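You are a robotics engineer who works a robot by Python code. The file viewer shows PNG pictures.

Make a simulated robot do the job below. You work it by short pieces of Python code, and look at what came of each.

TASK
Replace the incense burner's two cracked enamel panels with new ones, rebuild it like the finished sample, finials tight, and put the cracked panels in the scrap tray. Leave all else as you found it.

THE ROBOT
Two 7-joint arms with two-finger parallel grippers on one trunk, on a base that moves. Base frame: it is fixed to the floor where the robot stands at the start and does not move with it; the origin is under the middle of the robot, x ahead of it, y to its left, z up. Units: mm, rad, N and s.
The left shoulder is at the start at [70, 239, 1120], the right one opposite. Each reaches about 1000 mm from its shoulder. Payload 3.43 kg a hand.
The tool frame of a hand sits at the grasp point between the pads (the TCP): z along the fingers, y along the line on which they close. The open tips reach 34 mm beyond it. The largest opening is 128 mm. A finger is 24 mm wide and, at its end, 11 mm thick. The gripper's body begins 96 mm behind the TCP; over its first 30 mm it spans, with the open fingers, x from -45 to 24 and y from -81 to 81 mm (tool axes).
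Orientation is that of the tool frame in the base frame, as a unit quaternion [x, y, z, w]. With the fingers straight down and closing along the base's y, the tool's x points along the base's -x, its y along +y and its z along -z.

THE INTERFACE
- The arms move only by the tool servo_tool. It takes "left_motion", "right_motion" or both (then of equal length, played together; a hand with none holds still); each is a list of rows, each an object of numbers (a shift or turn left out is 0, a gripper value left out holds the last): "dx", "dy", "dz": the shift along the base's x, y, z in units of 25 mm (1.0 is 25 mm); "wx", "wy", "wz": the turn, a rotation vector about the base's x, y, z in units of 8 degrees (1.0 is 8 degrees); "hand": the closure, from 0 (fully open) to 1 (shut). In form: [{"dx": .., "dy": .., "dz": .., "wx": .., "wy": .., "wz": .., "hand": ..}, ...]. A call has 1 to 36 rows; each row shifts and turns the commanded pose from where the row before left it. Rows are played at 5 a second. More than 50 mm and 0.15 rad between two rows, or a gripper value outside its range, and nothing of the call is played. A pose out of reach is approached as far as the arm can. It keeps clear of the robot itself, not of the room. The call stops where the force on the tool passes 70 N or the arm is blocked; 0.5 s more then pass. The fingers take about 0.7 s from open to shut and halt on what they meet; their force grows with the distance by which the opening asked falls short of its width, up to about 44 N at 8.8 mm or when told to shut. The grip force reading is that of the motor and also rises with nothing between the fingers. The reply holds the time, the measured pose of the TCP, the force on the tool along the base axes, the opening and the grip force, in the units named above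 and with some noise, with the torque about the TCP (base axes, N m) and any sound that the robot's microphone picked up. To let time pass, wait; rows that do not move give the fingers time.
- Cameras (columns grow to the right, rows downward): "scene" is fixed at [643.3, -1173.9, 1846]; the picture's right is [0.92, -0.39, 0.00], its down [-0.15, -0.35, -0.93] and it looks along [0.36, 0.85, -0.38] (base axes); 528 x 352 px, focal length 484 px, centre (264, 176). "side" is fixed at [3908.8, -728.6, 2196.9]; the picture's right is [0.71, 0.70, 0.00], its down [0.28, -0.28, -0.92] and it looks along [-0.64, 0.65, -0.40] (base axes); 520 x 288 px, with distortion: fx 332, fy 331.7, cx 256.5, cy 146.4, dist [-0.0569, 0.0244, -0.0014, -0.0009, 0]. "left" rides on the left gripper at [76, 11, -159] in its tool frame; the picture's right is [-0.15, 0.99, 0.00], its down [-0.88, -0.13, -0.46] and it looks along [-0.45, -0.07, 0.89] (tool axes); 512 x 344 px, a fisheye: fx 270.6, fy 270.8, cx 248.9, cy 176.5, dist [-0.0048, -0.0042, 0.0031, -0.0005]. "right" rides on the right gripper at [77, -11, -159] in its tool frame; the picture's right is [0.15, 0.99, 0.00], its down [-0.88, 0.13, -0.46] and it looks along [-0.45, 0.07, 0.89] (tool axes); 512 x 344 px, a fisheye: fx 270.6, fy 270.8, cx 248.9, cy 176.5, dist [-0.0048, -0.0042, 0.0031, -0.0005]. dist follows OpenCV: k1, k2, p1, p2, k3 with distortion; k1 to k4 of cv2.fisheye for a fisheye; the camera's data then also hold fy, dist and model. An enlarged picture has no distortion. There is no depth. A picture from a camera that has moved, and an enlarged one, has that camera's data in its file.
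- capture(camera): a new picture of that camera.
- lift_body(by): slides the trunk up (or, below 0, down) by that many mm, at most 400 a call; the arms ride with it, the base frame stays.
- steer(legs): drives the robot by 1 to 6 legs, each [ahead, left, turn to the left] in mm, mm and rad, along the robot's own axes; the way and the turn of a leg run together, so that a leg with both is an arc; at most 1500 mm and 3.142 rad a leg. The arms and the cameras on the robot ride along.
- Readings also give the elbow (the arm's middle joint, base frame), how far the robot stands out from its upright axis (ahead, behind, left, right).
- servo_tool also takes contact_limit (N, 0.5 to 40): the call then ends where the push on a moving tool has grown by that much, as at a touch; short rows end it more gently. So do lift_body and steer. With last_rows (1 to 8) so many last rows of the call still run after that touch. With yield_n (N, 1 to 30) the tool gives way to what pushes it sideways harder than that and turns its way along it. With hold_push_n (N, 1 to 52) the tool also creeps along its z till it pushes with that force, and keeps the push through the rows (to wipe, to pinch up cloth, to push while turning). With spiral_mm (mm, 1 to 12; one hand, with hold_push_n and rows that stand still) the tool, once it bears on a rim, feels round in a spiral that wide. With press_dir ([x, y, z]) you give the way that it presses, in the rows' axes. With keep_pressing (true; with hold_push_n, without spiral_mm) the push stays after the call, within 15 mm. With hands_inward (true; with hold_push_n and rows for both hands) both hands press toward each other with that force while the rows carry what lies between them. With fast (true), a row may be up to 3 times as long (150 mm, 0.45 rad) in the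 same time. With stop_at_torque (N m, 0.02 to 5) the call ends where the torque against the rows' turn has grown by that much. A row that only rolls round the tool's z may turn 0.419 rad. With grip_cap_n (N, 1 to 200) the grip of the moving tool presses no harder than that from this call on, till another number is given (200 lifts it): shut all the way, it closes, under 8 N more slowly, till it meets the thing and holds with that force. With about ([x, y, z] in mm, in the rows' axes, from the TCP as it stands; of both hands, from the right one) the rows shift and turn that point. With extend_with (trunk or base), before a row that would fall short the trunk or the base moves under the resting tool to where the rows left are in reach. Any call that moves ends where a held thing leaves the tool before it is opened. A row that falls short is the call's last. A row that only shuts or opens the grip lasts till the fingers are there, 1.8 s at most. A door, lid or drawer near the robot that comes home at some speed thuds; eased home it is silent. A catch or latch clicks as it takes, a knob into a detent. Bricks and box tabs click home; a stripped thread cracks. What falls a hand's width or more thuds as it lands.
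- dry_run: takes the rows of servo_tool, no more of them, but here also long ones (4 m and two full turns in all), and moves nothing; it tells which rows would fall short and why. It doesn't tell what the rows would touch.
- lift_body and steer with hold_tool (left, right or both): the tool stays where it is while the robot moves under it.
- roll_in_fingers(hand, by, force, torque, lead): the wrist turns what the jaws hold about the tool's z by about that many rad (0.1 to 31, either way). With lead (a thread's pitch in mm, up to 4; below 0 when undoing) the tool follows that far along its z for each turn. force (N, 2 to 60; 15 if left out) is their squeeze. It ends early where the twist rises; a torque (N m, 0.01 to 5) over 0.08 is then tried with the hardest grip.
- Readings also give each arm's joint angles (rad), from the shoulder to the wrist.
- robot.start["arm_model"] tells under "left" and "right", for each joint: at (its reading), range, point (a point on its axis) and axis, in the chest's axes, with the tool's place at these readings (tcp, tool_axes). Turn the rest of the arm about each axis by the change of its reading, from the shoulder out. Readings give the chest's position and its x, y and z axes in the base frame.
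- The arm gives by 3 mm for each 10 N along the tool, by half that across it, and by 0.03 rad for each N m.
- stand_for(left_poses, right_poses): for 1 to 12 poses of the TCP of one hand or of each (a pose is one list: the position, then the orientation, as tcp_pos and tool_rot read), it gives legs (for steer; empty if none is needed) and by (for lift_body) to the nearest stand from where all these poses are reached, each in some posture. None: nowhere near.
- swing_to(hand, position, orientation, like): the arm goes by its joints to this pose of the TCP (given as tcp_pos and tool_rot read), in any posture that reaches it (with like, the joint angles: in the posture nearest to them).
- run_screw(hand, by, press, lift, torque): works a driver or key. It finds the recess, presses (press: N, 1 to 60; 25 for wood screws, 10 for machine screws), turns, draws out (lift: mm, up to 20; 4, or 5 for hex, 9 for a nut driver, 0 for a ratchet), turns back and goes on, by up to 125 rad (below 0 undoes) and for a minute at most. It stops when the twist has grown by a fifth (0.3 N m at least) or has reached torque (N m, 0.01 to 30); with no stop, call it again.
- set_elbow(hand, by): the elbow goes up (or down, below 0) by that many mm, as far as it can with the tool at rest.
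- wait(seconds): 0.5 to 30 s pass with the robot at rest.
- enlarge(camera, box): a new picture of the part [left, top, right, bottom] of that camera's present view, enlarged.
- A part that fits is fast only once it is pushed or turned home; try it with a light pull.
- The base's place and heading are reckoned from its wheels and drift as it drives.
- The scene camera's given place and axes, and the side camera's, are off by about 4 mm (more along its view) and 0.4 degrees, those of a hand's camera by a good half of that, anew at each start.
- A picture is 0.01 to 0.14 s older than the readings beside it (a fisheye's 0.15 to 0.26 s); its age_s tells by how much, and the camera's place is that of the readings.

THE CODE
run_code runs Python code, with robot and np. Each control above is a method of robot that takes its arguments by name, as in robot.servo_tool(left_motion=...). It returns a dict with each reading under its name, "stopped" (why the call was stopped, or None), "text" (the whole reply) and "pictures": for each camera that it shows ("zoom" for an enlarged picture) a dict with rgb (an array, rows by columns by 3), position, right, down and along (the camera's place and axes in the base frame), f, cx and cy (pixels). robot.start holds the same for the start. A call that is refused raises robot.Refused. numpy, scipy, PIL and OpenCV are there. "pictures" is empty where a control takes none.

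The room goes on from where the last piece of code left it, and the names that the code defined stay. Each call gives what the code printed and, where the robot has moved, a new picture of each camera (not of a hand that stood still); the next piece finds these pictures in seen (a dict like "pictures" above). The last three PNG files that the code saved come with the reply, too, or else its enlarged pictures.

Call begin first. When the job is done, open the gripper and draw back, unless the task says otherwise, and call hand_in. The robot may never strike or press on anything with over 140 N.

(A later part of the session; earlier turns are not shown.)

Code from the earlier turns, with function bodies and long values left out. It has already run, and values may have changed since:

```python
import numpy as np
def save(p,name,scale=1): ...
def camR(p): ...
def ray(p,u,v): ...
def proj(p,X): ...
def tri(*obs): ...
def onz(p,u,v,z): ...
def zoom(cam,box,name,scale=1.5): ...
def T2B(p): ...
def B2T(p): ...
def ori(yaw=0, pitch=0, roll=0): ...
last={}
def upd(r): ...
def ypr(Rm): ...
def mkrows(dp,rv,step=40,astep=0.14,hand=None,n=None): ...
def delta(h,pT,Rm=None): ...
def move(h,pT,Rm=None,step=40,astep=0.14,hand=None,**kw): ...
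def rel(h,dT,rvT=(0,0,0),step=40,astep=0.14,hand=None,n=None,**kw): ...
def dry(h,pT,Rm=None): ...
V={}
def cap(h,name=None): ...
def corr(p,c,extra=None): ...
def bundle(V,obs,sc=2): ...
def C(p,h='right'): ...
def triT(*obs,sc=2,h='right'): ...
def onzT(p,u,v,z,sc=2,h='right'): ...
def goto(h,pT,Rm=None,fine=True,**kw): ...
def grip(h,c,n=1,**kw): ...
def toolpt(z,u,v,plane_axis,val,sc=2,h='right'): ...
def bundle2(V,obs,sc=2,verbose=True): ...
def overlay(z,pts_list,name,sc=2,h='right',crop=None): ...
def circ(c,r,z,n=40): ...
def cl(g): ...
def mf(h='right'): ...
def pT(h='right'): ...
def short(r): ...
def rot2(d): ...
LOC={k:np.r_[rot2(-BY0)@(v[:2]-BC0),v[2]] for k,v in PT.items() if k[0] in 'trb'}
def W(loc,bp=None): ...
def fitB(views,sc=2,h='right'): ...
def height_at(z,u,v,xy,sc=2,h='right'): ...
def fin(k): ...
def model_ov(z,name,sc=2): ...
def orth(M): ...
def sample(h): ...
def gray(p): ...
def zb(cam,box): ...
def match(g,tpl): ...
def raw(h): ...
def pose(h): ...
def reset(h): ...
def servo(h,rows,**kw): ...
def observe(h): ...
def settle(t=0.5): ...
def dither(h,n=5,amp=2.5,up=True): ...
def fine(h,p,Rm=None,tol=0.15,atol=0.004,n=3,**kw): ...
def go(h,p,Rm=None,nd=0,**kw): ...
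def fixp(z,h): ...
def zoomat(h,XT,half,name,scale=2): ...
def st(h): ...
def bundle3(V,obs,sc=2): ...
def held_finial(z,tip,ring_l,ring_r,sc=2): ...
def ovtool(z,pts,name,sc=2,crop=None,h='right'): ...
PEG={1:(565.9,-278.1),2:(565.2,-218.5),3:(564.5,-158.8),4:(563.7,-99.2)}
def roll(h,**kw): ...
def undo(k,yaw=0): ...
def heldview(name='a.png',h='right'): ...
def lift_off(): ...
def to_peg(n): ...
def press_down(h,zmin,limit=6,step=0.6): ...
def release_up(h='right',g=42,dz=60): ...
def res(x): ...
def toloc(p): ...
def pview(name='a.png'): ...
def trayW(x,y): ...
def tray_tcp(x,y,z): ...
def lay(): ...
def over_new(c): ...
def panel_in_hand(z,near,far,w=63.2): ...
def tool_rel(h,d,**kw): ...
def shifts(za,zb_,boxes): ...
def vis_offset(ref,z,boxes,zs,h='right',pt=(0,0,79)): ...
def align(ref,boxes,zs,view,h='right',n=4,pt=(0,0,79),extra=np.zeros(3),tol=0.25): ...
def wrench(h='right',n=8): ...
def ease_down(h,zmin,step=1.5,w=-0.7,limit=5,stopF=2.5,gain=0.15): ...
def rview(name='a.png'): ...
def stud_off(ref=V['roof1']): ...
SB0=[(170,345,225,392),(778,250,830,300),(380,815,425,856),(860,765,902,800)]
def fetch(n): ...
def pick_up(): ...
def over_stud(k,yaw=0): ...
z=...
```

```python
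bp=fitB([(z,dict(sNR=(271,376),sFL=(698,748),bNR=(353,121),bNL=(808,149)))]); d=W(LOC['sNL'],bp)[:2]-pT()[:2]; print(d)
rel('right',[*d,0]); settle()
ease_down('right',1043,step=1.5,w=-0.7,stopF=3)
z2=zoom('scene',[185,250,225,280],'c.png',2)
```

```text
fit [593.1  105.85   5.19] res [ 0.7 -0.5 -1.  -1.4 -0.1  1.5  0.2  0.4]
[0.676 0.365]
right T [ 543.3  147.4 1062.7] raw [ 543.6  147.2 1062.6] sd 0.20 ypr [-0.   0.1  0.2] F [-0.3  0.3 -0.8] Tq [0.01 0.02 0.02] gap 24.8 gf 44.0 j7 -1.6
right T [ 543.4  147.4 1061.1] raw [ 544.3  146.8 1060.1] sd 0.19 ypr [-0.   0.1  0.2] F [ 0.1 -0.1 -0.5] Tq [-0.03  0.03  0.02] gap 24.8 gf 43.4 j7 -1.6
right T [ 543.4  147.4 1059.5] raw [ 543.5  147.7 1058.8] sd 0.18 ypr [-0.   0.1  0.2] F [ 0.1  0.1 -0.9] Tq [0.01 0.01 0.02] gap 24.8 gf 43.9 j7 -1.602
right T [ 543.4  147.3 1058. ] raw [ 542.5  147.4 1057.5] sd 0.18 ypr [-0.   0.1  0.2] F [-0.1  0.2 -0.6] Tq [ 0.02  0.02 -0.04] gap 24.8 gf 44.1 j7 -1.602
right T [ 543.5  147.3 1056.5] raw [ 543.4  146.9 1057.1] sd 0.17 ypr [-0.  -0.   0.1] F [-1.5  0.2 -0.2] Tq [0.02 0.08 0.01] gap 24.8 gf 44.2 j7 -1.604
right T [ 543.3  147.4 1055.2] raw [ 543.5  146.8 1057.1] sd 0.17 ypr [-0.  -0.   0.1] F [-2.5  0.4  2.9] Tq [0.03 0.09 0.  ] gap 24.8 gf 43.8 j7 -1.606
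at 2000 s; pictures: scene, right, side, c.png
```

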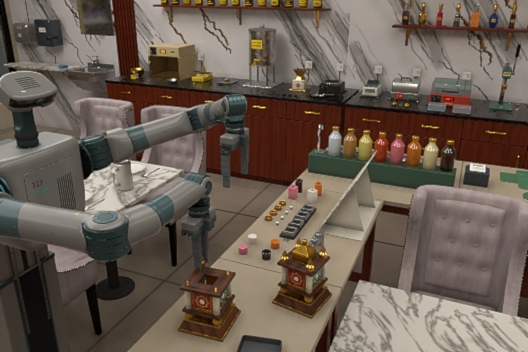

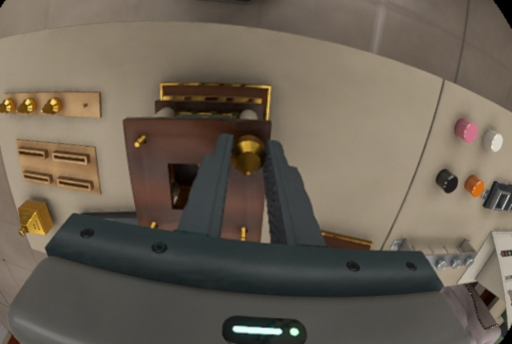

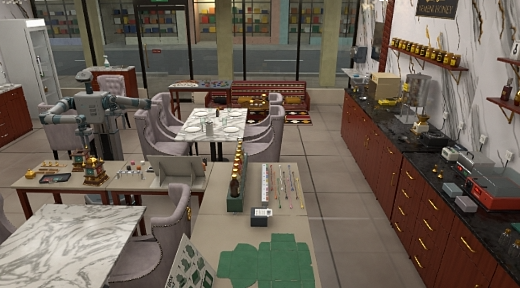

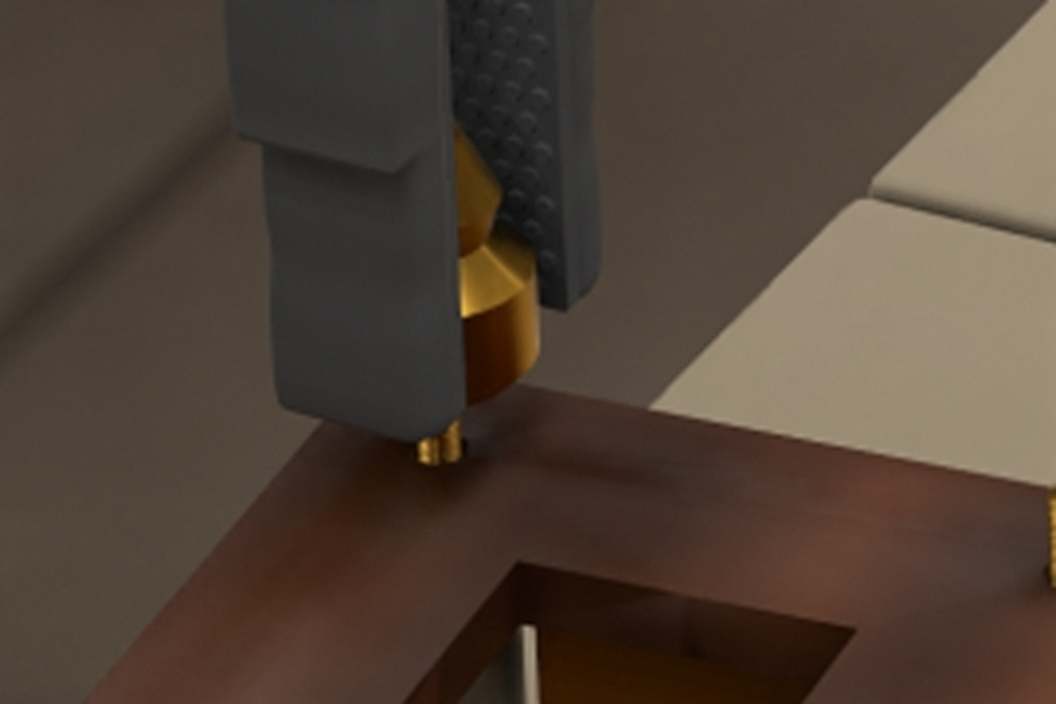

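```python
rel('right',[0,0,2]); rel('right',[-0.4,0.05,0]); settle(0.7); st('right')
ease_down('right',1043,step=1.3,w=-0.7,stopF=3)
z2=zoom('scene',[185,250,225,280],'c.png',2); zh=heldview('a.png')
```

```text
right T [ 542.6  147.4 1057.1] raw [ 543.4  147.  1056.7] sd 0.18 ypr [-0.  -0.2  0.1] F [-0.1  0.5 -0.4] Tq [ 0.01  0.01 -0.02] gap 24.8 gf 44.9 j7 -1.6
right T [ 542.6  147.4 1055.8] raw [ 543.4  147.7 1056.6] sd 0.19 ypr [-0.  -0.1 -0. ] F [-1.  -0.6  0.3] Tq [0.01 0.01 0.02] gap 24.8 gf 43.8 j7 -1.602
right T [ 542.4  147.3 1054.4] raw [ 543.2  145.9 1053.9] sd 0.19 ypr [-0.  -0.2  0.1] F [-0.2  0.2 -0.6] Tq [-0.    0.01  0.  ] gap 24.8 gf 43.5 j7 -1.599
right T [ 542.4  147.2 1053. ] raw [ 543.   146.7 1052.6] sd 0.18 ypr [-0.  -0.3  0. ] F [-1.3  1.   0. ] Tq [0.03 0.06 0.01] gap 24.8 gf 43.9 j7 -1.602
right T [ 542.5  147.5 1051.8] raw [ 542.8  147.7 1052.2] sd 0.18 ypr [-0.  -0.2  0.1] F [-0.9  0.3 -0.3] Tq [ 0.03  0.04 -0.02] gap 24.8 gf 43.4 j7 -1.6
right T [ 542.4  147.4 1050.6] raw [ 542.3  146.5 1051.2] sd 0.18 ypr [-0.  -0.2  0.1] F [-0.  -0.2 -0.5] Tq [-0.    0.01  0.  ] gap 24.8 gf 43.7 j7 -1.599
right T [ 542.4  147.4 1049.3] raw [ 543.9  147.5 1049.1] sd 0.19 ypr [-0.  -0.2  0.1] F [-0.  -0.1 -1.1] Tq [0.03 0.03 0.01] gap 24.8 gf 43.7 j7 -1.6
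STOPPED: stopped in row 3 (right hand): the force on the tool changed by as much as was asked; the commanded pose now lies on the row's line, as far along as the tool got
right T [ 542.6  147.1 1047.8] raw [ 542.   147.4 1047.9] sd 0.47 ypr [ 0.1 -0.3  0. ] F [-2.3  1.2 -0.1] Tq [ 0.01  0.07 -0.01] gap 24.8 gf 44.0 j7 -1.602
at 2017 s; pictures: scene, right, side, c.png, a.png
```

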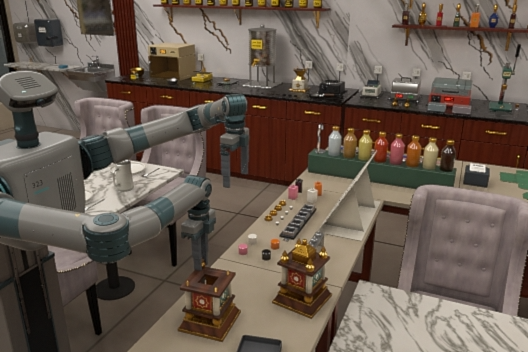

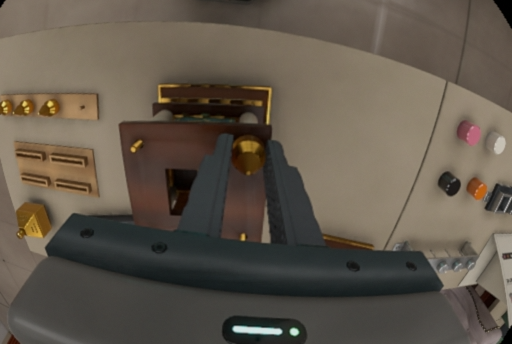

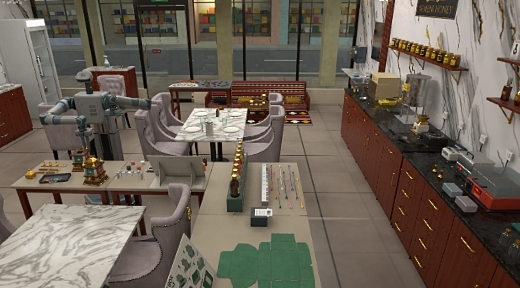

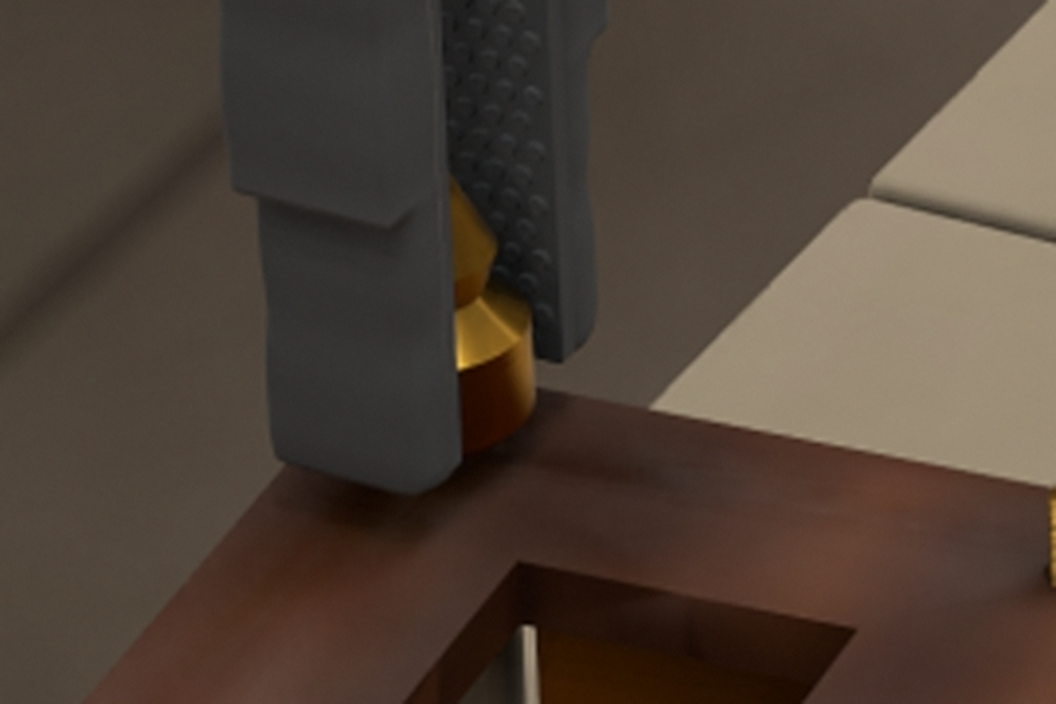

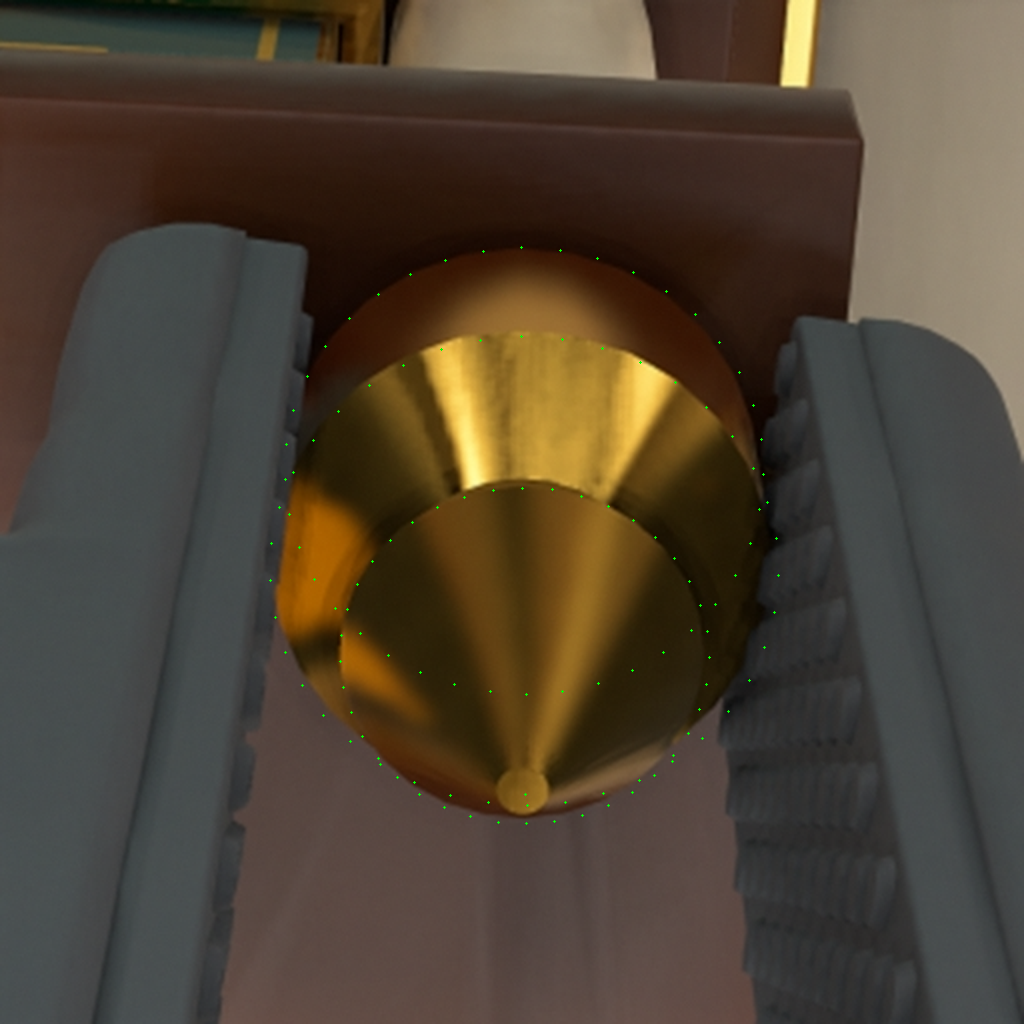

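```python
def turn(deg,dz=0,per=12,**kw):
    n=int(np.ceil(abs(deg)/per)); ax=-pose('right')[1][:,2]
    return servo('right',mkrows(np.array([0,0,dz]),np.array([0,0,1.])*np.radians(deg),n=n),**kw)
st('right')
r=turn(55,per=6,hold_push_n=3); print(short(r)); settle(); st('right')
for i in range(5):
    r=turn(-60,dz=-0.167,per=10,stop_at_torque=0.15); print(short(r)); settle(); st('right')
    if r['stopped']: break
zh=heldview('a.png')
```

```text
right T [ 542.2  147.3 1047.8] raw [ 542.   147.4 1047.9] sd 0.47 ypr [ 0.1 -0.3  0. ] F [-2.7  0.4 -0.1] Tq [-0.    0.07  0.03] gap 24.8 gf 43.7 j7 -1.602
t: 2019.2 | right joints allow a turn about the tool's z of: [5.585, -0.349]
right T [ 543.1  147.4 1046.8] raw [ 543.3  147.3 1045.9] sd 0.47 ypr [54.5  0.   0.2] F [-0.8  1.9  3. ] Tq [-0.02 -0.04 -0.17] gap 24.5 gf 42.9 j7 -2.552
t: 2021.4 | right joints allow a turn about the tool's z of: [4.538, -1.396]
right T [ 543.1  147.8 1046.6] raw [ 543.3  147.2 1045.8] sd 0.36 ypr [-5.3  0.   0.3] F [0.7 2.5 0.6] Tq [ 0.04 -0.01  0.02] gap 24.5 gf 42.6 j7 -1.506
t: 2023.6 | right joints allow a turn about the tool's z of: [3.491, -2.443]
right T [ 543.3  147.4 1046.3] raw [ 543.2  147.2 1045.6] sd 0.33 ypr [-65.5   0.    0.3] F [-2.5 -0.3 -0.1] Tq [ 0.06 -0.02  0.01] gap 24.5 gf 43.0 j7 -0.456
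t: 2025.8 | right joints allow a turn about the tool's z of: [2.443, -3.491]
right T [ 543.2  147.3 1046.3] raw [ 543.1  147.3 1045.4] sd 0.33 ypr [-125.5    0.     0.1] F [-2.9  0.3 -0.4] Tq [0.05 0.02 0.02] gap 24.5 gf 43.5 j7 0.59
t: 2028.1 | right joints allow a turn about the tool's z of: [1.396, -4.538]
right T [ 543.3  147.1 1046.2] raw [ 542.7  147.1 1047. ] sd 0.32 ypr [174.7   0.1   0.2] F [-2.6  0.6  0.1] Tq [0.1 0.  0. ] gap 24.5 gf 43.4 j7 1.634
t: 2030.3 | right joints allow a turn about the tool's z of: [0.349, -5.585]
right T [ 543.5  146.9 1046.1] raw [ 542.8  147.1 1046.9] sd 0.32 ypr [114.4   0.2   0. ] F [-3.   0.2 -0.5] Tq [-0.03 -0.03  0.03] gap 24.5 gf 42.4 j7 2.679
at 2031 s; pictures: scene, right, side, a.png
```

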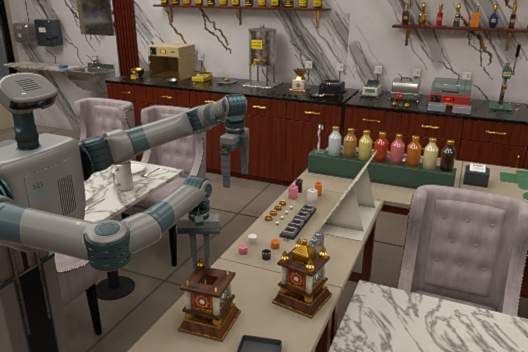

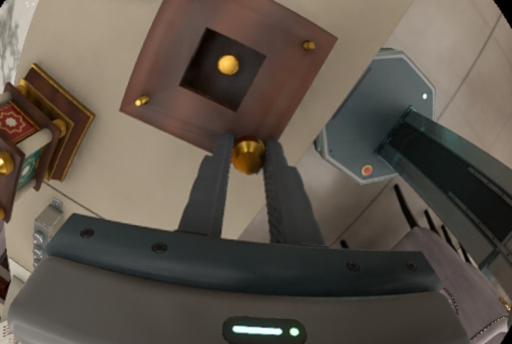

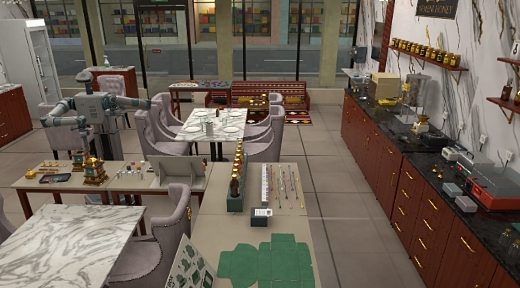

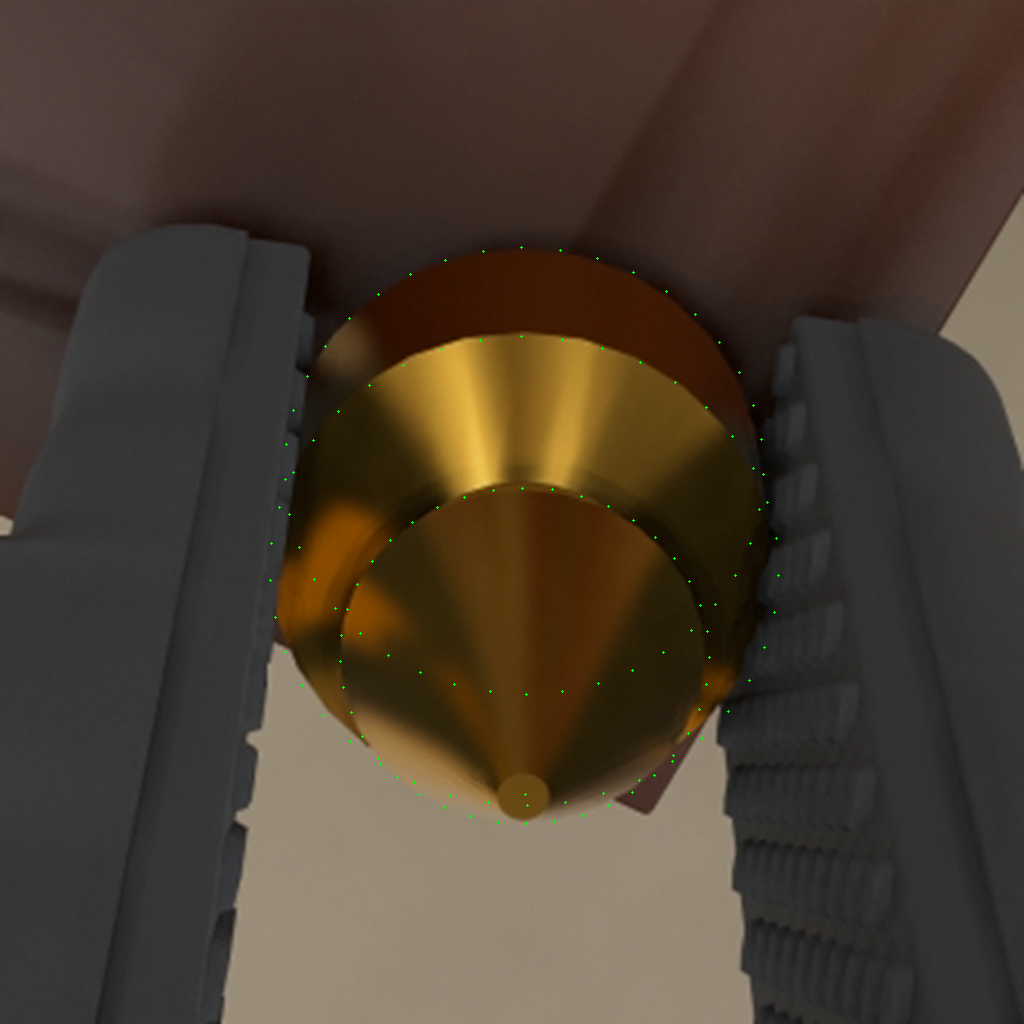

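```python
rel('right',[-0.35,0,0]); rel('right',[0,0,1.2],step=0.4); settle(0.8); st('right'); pull=mf()[2]
rel('right',[0,0,-1.2],step=0.4); settle(); st('right')
if pull<-2:
    for i in range(4):
        r=roll('right',by=28,force=15,lead=1.0,torque=0.25); st('right')
        if r['stopped']: break
z2=zoom('scene',[185,250,225,280],'c.png',2); z=zoomat('right',pT()+[0,0,-25],70,'a.png'); model_ov(z,'a.png')
```

```text
right T [ 543.4  146.8 1046.9] raw [ 542.8  147.1 1046.9] sd 0.27 ypr [114.7   0.1   0.1] F [-2.8  1.1 -3.1] Tq [ 0.   -0.03  0.  ] gap 24.5 gf 42.7 j7 2.677
right T [ 543.4  146.8 1045.7] raw [ 542.8  147.1 1046.9] sd 0.28 ypr [114.7   0.1   0.1] F [-0.   2.3  0.2] Tq [ 0.03 -0.03  0.  ] gap 24.5 gf 42.8 j7 2.677
t: 2101.5 | fingers rolled: 18.85 | strokes: 7
right T [ 541.8  146.4 1043. ] raw [ 541.3  146.8 1043.5] sd 0.47 ypr [114.8   0.7  -0.2] F [-0.  -0.1 -0.4] Tq [-0.03 -0.02  0.03] gap 38.7 gf 0.0 j7 2.681
t: 2139.2 | fingers rolled: 5.219 | strokes: 4 | stopped: the twist at the wrist rose to the torque asked for
right T [ 544.   147.4 1042.7] raw [ 543.7  147.4 1042.9] sd 0.47 ypr [160.5  -0.    0. ] F [-0.2  0.1 -0.4] Tq [ 0.05 -0.03 -0.02] gap 40.0 gf 0.0 j7 1.881
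at 2140 s; pictures: scene, right, side, c.png, a.png
```

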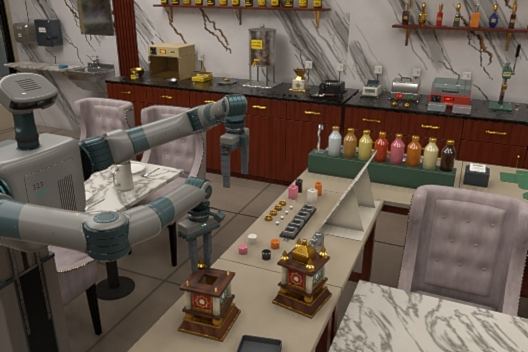

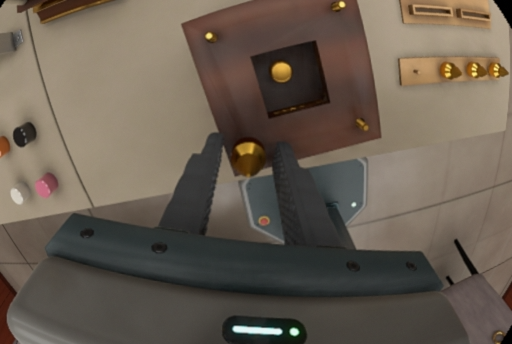

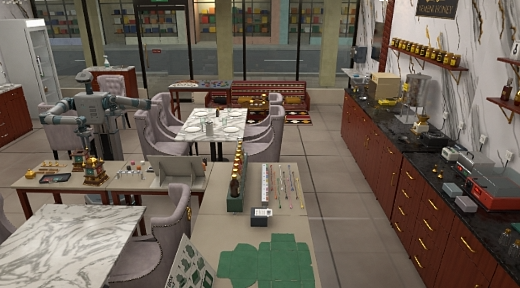

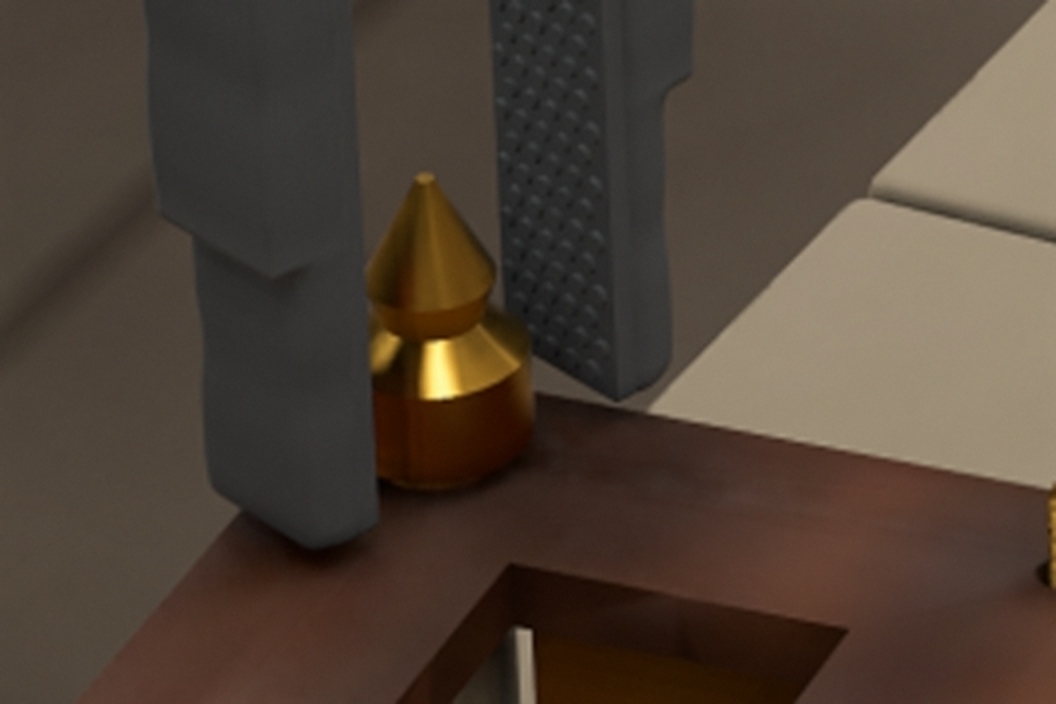

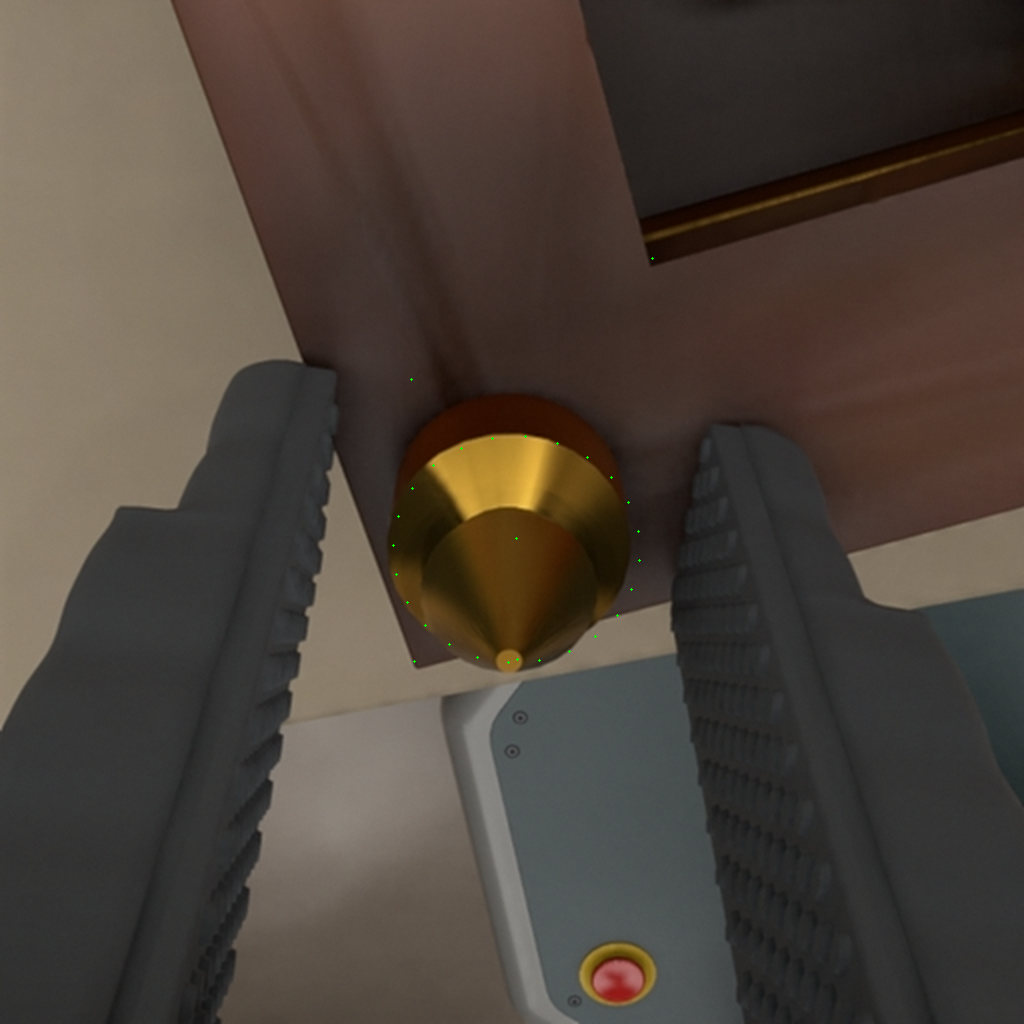

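```python
def unwind():
    rel('right',[0,0,30],step=4,contact_limit=5); rel('right',[0,0,1118-pT()[2]],step=12); settle()
    y=ypr(pose('right')[1])[0]; j7=last['right_joint angles'][6]
    if j7>0: go('right',pT(),ori(-110))
    go('right',pT(),ori(0))
unwind(); zh=fetch(2)
```

```text
right T [ 565.2 -218.5  893.7] raw [ 563.1 -218.1  893.9] sd 0.23 ypr [-0. -0.  0.] F [ 0.3 -0.   0.3] Tq [0.04 0.01 0.  ] gap 41.5 gf 0.1 j7 -2.011
at 2181 s; pictures: scene, right, side, b.png
```

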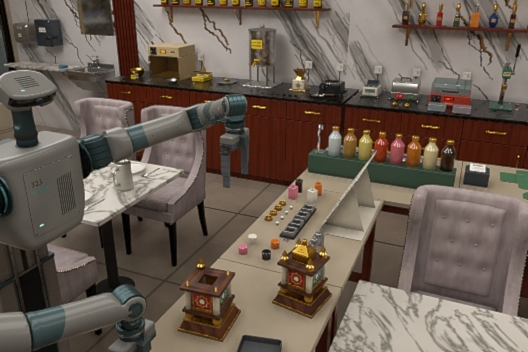

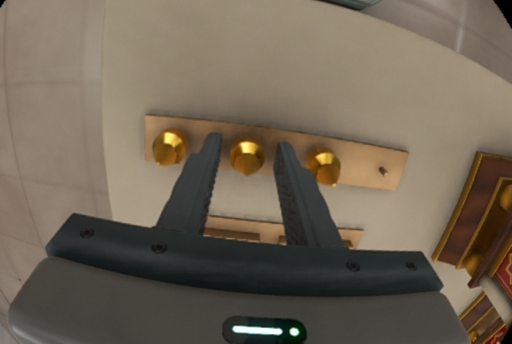

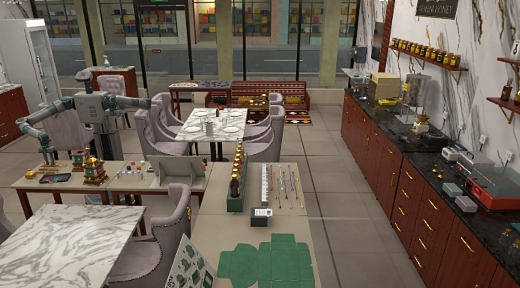

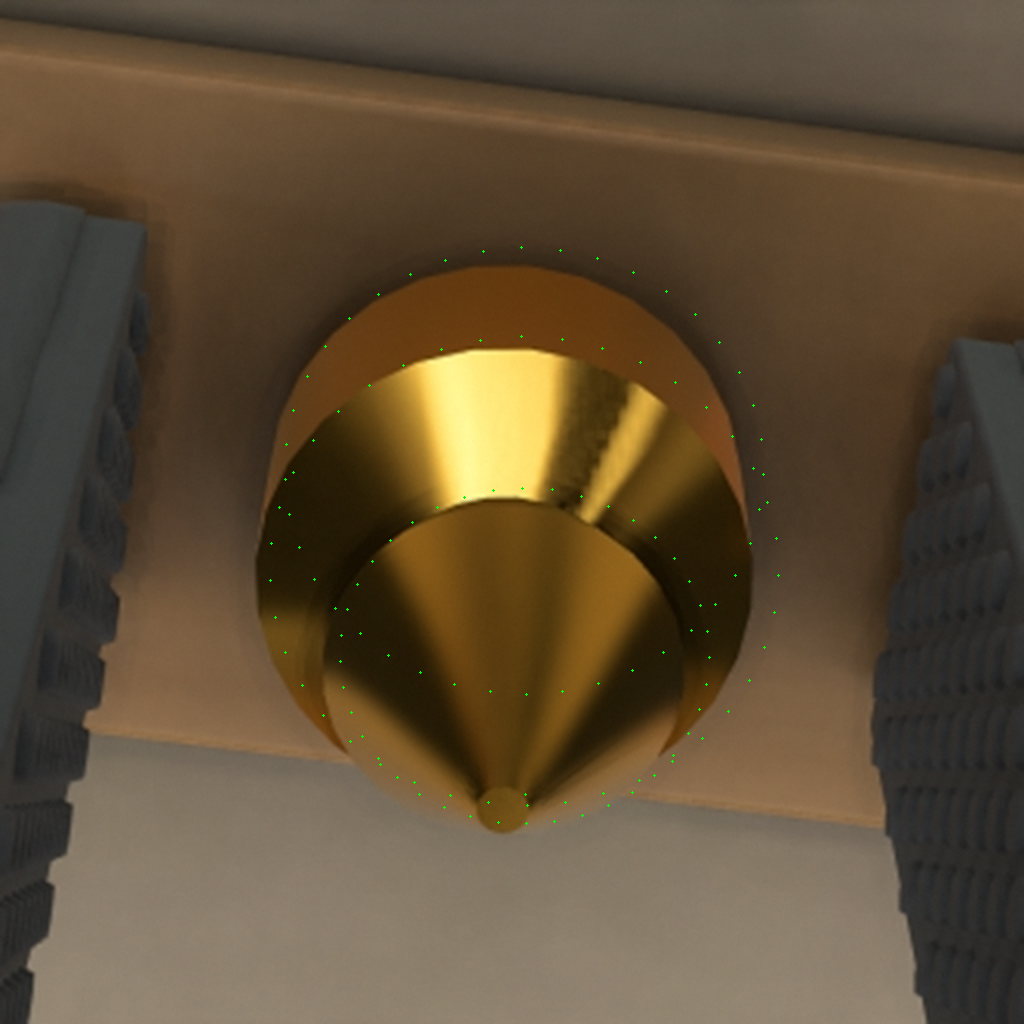

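```python
def centre_on(zh,uv):
    t=toolpt(zh,*uv,2,-5); print(t); tool_rel('right',[t[0]-0.1,t[1]+0.1,0]); settle()
centre_on(zh,(502,809))
if pick_up():
    over_stud('FR'); zh=heldview('a.png'); z=zoomat('right',[*W([-5,0]),1005],110,'b.png')
    overlay(z,[[W(LOC[k]) for k in LOC if k[0] in 'srhb' or k=='tNL']],'b.png')
```

```text
[-0.9 -0.9 -5. ]
right T [ 566.4 -219.2  894. ] raw [ 566.5 -219.2  895.8] sd 0.21 ypr [-0.  -0.   0.1] F [-0.   0.2 -0.3] Tq [ 0.03 -0.04 -0.01] gap 24.0 gf 43.9 j7 -2.018
right T [ 642.2   63.9 1064. ] raw [ 641.3   62.8 1062.4] sd 0.20 ypr [-0.   0.2 -0.1] F [-0.4  0.1 -1. ] Tq [-0.01  0.02  0.01] gap 24.0 gf 43.7 j7 -1.892
at 2208 s; pictures: scene, right, side, a.png, b.png
```

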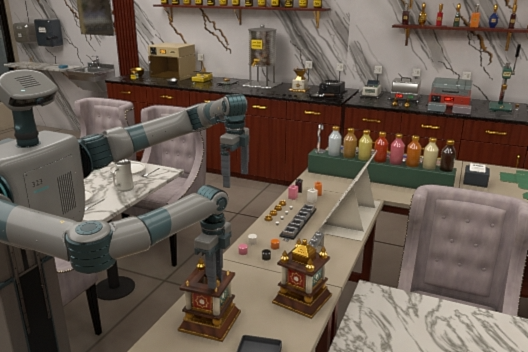

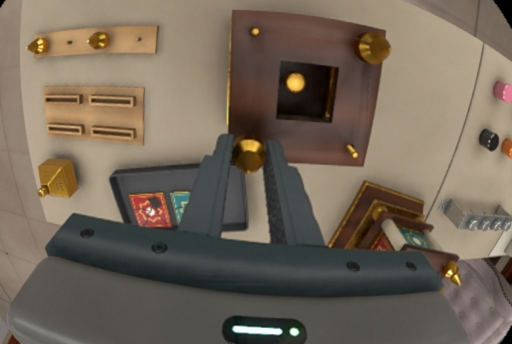

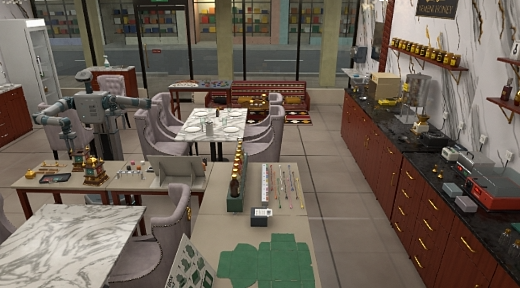

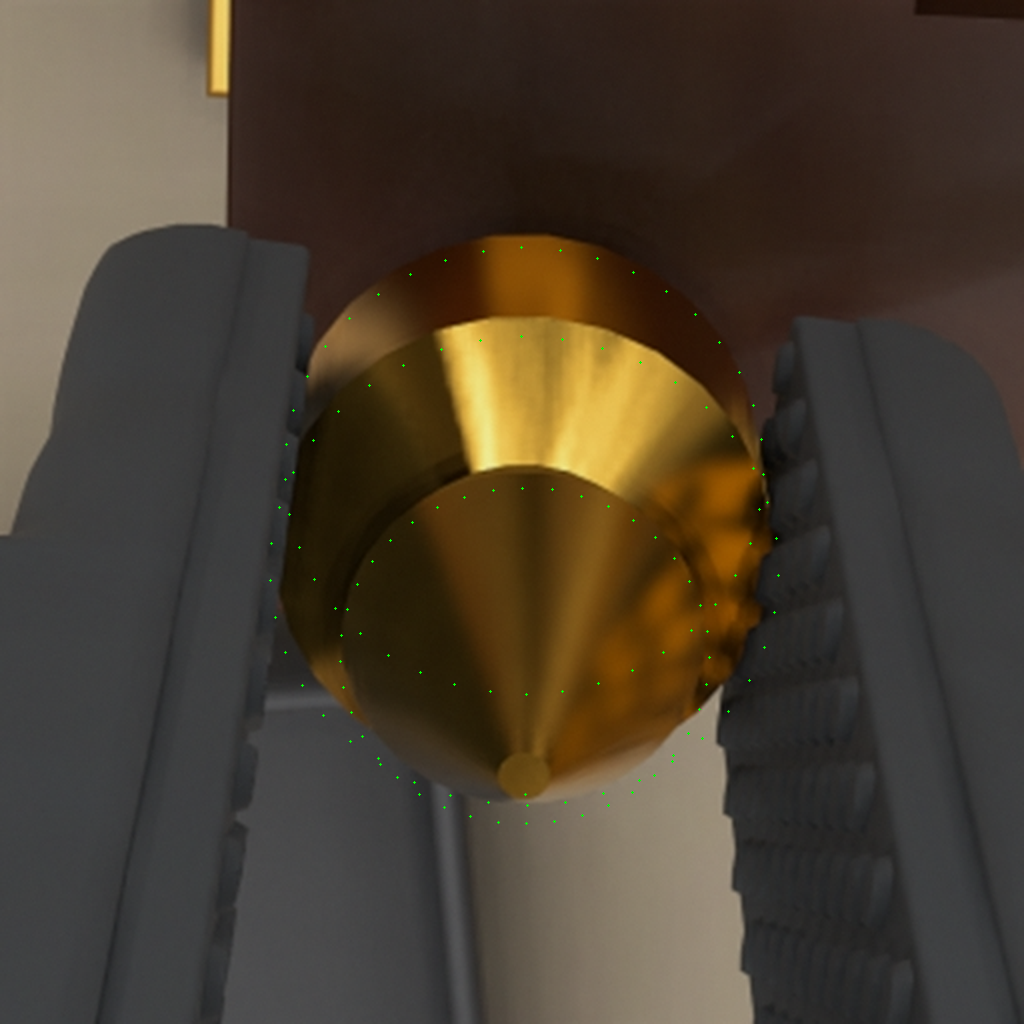

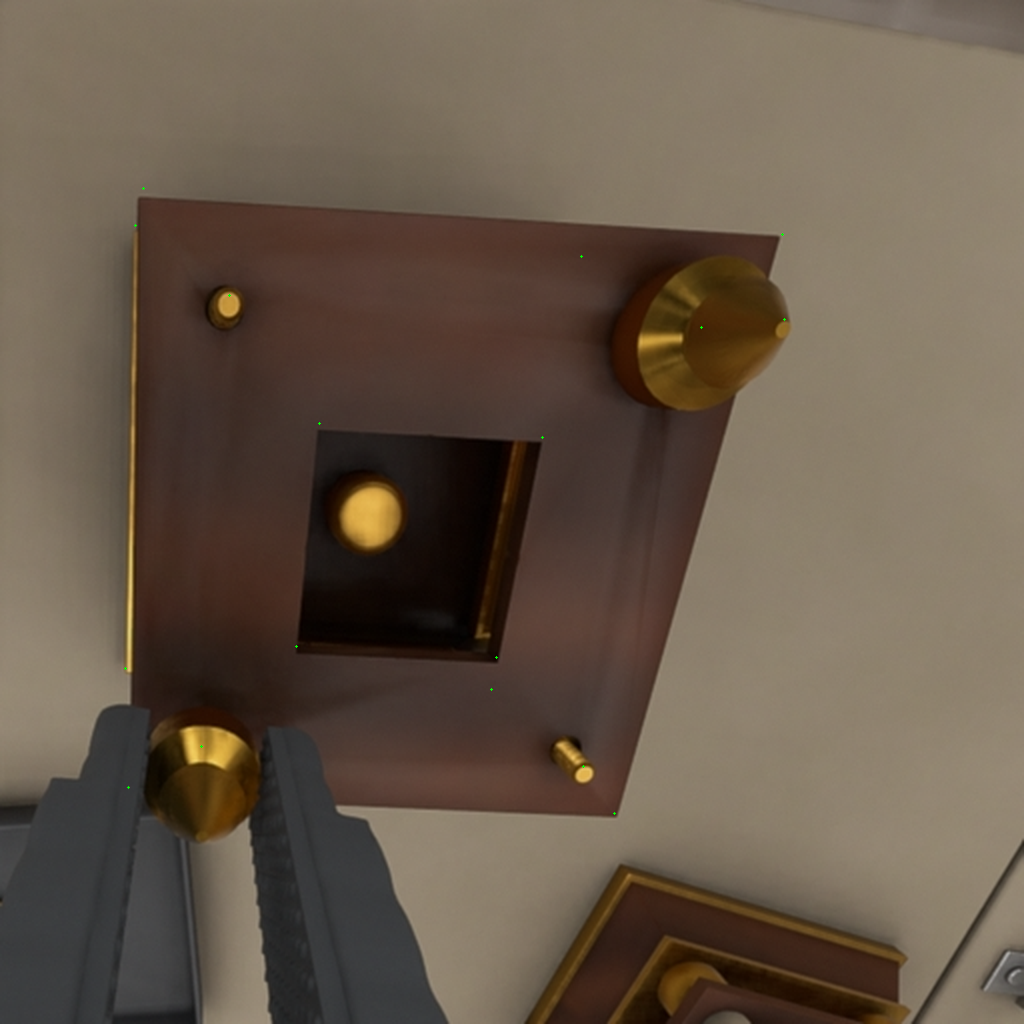

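```python
bp=fitB([(z,dict(sNR=(229,303),sFL=(584,774),tNL=(783,330)))]); d=W(LOC['sFR'],bp)[:2]-pT()[:2]; t=toolpt(zh,524,775,2,-5); print(d,t)
rel('right',[d[0]+t[0]-0.9,d[1]-t[1]-0.1,0]); settle()
def onto_stud():
    for k in range(4):
        ease_down('right',1043,step=1.3,w=-0.7,stopF=3)
        if raw('right')[2]<1051.5: return True
        F=mf(); 
        if np.linalg.norm(F[:2])<0.8: return False
        rel('right',[0,0,2]); rel('right',[*(F[:2]/np.linalg.norm(F[:2])*0.4),0]); settle(0.7)
    return False
print(onto_stud()); zh=heldview('a.png')
```

```text
fit [593.81 105.8    5.08] res [ 1.4  0.9 -1.1 -1.4 -0.4 -0.2]
[1.355 0.292] [ 1.  -0.2 -5. ]
right T [ 643.5   64.2 1062.3] raw [ 643.2   63.9 1061.1] sd 0.20 ypr [-0.   0.2 -0.1] F [ 0.1  0.1 -1.1] Tq [ 0.03 -0.01 -0.05] gap 24.0 gf 43.7 j7 -1.899
right T [ 643.5   64.3 1061.1] raw [ 644.1   65.2 1061.4] sd 0.19 ypr [-0.   0.2 -0.1] F [ 0.2 -0.  -1. ] Tq [-0.01 -0.01 -0.02] gap 24.0 gf 43.2 j7 -1.899
right T [ 643.5   64.3 1059.8] raw [ 642.8   63.9 1059.5] sd 0.20 ypr [-0.   0.2 -0.1] F [-0.   0.4 -0.7] Tq [-0.02 -0.04 -0.01] gap 24.0 gf 43.9 j7 -1.897
right T [ 643.5   64.2 1058.6] raw [ 642.6   63.3 1059.2] sd 0.19 ypr [-0.   0.2 -0.1] F [ 0.2 -0.2 -0.6] Tq [-0.01 -0.01  0.04] gap 24.0 gf 44.1 j7 -1.897
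right T [ 643.5   64.2 1057.3] raw [ 644.5   64.5 1058.2] sd 0.19 ypr [-0.   0.2 -0.1] F [ 0.  -0.4 -1. ] Tq [-0.01 -0.01  0.  ] gap 24.0 gf 43.8 j7 -1.897
right T [ 643.4   64.2 1056.2] raw [ 643.    64.1 1057.7] sd 0.19 ypr [-0.   0.2 -0.1] F [ 0.   0.4 -0.8] Tq [ 0.01  0.02 -0.01] gap 24.0 gf 44.2 j7 -1.897
right T [ 643.4   64.2 1054.9] raw [ 643.4   63.7 1054.9] sd 0.19 ypr [-0.   0.2 -0.1] F [-0.   0.3 -0.4] Tq [-0.    0.03 -0.04] gap 24.0 gf 44.4 j7 -1.899
right T [ 643.3   64.  1053.7] raw [ 642.9   63.8 1054.5] sd 0.18 ypr [-0.   0.2 -0.1] F [-0.1  0.2 -0.8] Tq [-0.02  0.01 -0.03] gap 24.0 gf 44.2 j7 -1.899
right T [ 643.3   64.  1052.4] raw [ 643.    64.5 1054.2] sd 0.19 ypr [-0.   0.1 -0.2] F [-0.9 -0.4 -0.6] Tq [-0.02  0.06 -0.01] gap 24.0 gf 44.1 j7 -1.899
right T [ 643.3   64.  1051.3] raw [ 643.3   65.5 1050.7] sd 0.19 ypr [-0.  -0.3 -0.1] F [-1.4 -0.7  0.3] Tq [-0.04  0.06  0.04] gap 24.0 gf 44.1 j7 -1.904
right T [ 643.1   63.9 1049.9] raw [ 641.9   65.1 1051.8] sd 0.19 ypr [-0.  -0.2 -0.2] F [ 0.  -0.3 -0.4] Tq [-0.03  0.03 -0.02] gap 24.0 gf 44.0 j7 -1.901
right T [ 643.1   64.1 1048.8] raw [ 643.3   66.  1050.8] sd 0.18 ypr [-0.  -0.2 -0.2] F [ 0.2 -0.6 -0.8] Tq [0.01 0.04 0.  ] gap 24.0 gf 44.1 j7 -1.901
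right T [ 643.1   64.1 1047.5] raw [ 643.    63.2 1048.4] sd 0.19 ypr [-0.  -0.2 -0.2] F [ 0.  -1.  -1.1] Tq [ 0.   -0.01 -0.01] gap 24.0 gf 44.0 j7 -1.899
right T [ 643.    63.9 1046.3] raw [ 643.    63.2 1048.4] sd 0.19 ypr [-0.  -0.2 -0.2] F [-1.  -2.4  2.6] Tq [-0.03 -0.   -0.01] gap 24.0 gf 43.7 j7 -1.902
True
at 2236 s; pictures: scene, right, side, a.png
```

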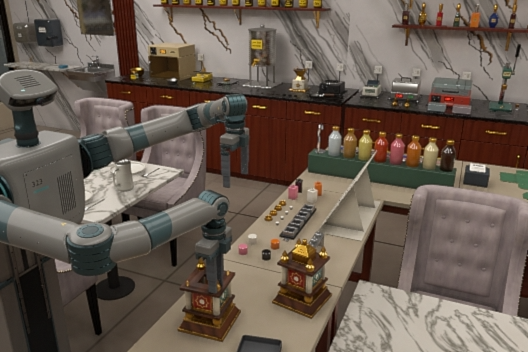

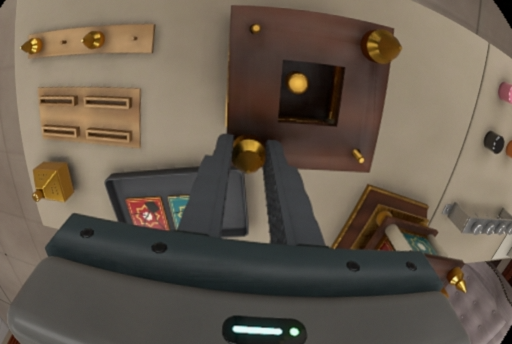

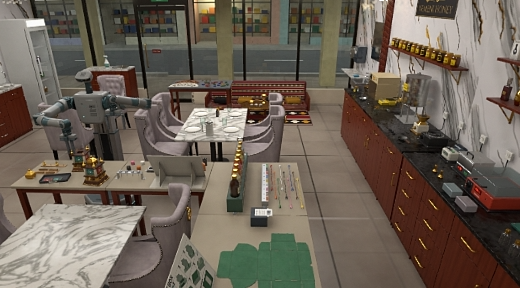

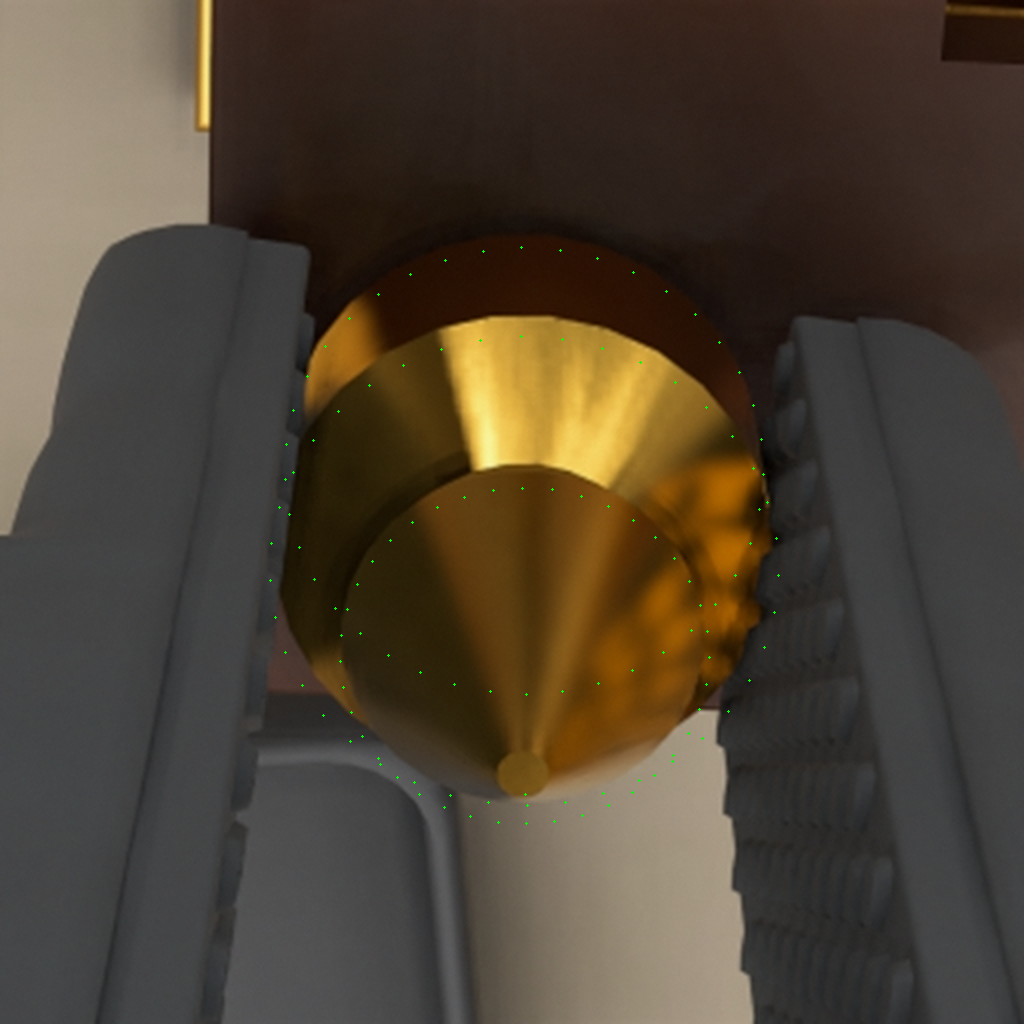

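```python
def screw_on():
    for i in range(4):
        r=turn(-60,dz=-0.167,per=10,stop_at_torque=0.15); settle(); st('right')
        if r['stopped']: print(short(r)); return
        F=mf()
        if np.linalg.norm(F[:2])>2.5: rel('right',np.r_[np.clip(F[:2]*0.1,-0.3,0.3),0])
    f0=mf()[2]; up=1.2+max(0,f0)*0.3
    rel('right',[0,0,up],step=0.4); settle(0.8); st('right'); pull=mf()[2]
    rel('right',[0,0,-1.1],step=0.4); settle(); st('right')
    if pull<-2:
        for i in range(4):
            r=roll('right',by=28,force=15,lead=1.0,torque=0.25); st('right')
            if r['stopped']: break
    else: print('not caught')
screw_on()
z2=zoom('scene',[175,255,245,310],'c.png',2); z=zoomat('right',pT()+[0,0,-25],70,'a.png'); model_ov(z,'a.png')
```

```text
right T [ 642.9   63.3 1047.2] raw [ 642.9   62.3 1048.2] sd 0.28 ypr [-60.1  -0.2  -0.1] F [1.3 1.4 2.6] Tq [ 0.1  -0.09  0.03] gap 24.0 gf 44.2 j7 -0.85
right T [ 642.9   63.3 1047.4] raw [ 642.4   62.3 1048. ] sd 0.31 ypr [-120.2    0.1   -0. ] F [-2.2 -0.6  3.3] Tq [ 0.   -0.04  0.03] gap 24.0 gf 43.8 j7 0.197
right T [ 642.4   63.3 1047.4] raw [ 640.9   63.7 1047.5] sd 0.32 ypr [179.9  -0.2   0.1] F [-2.5  2.3  1. ] Tq [0.24 0.01 0.02] gap 24.0 gf 44.2 j7 1.241
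right T [ 642.2   63.7 1047.3] raw [ 641.6   63.9 1047.7] sd 0.32 ypr [119.9   0.   -0.2] F [-2.1  2.5  0.8] Tq [ 0.04 -0.06  0.02] gap 24.0 gf 44.1 j7 2.283
right T [ 642.1   63.9 1048.3] raw [ 641.5   63.8 1047.7] sd 0.27 ypr [120.    0.   -0.2] F [-0.9  1.9 -5. ] Tq [ 0.02 -0.03 -0.01] gap 24.0 gf 44.0 j7 2.285
right T [ 642.1   63.9 1047.2] raw [ 641.5   63.8 1047.7] sd 0.28 ypr [120.    0.   -0.2] F [-1.4  3.7 -3.3] Tq [ 0.03 -0.03  0.02] gap 24.0 gf 44.1 j7 2.283
t: 2316.3 | fingers rolled: 19.373 | strokes: 7
right T [ 642.2   64.5 1043.8] raw [ 641.9   64.6 1043.4] sd 0.47 ypr [90.2 -0.   0.3] F [-0. -0.  0.] Tq [ 0.01  0.01 -0.01] gap 38.9 gf 0.1 j7 2.808
t: 2349.6 | fingers rolled: 3.002 | strokes: 4 | stopped: the twist at the wrist rose to the torque asked for
right T [ 642.3   63.5 1042.9] raw [ 642.5   62.7 1042.5] sd 0.47 ypr [-91.6   0.4  -0.3] F [-0.2  0.4  0.4] Tq [0.02 0.01 0.02] gap 38.9 gf 0.0 j7 -0.298
at 2350 s; pictures: scene, right, side, c.png, a.png
```

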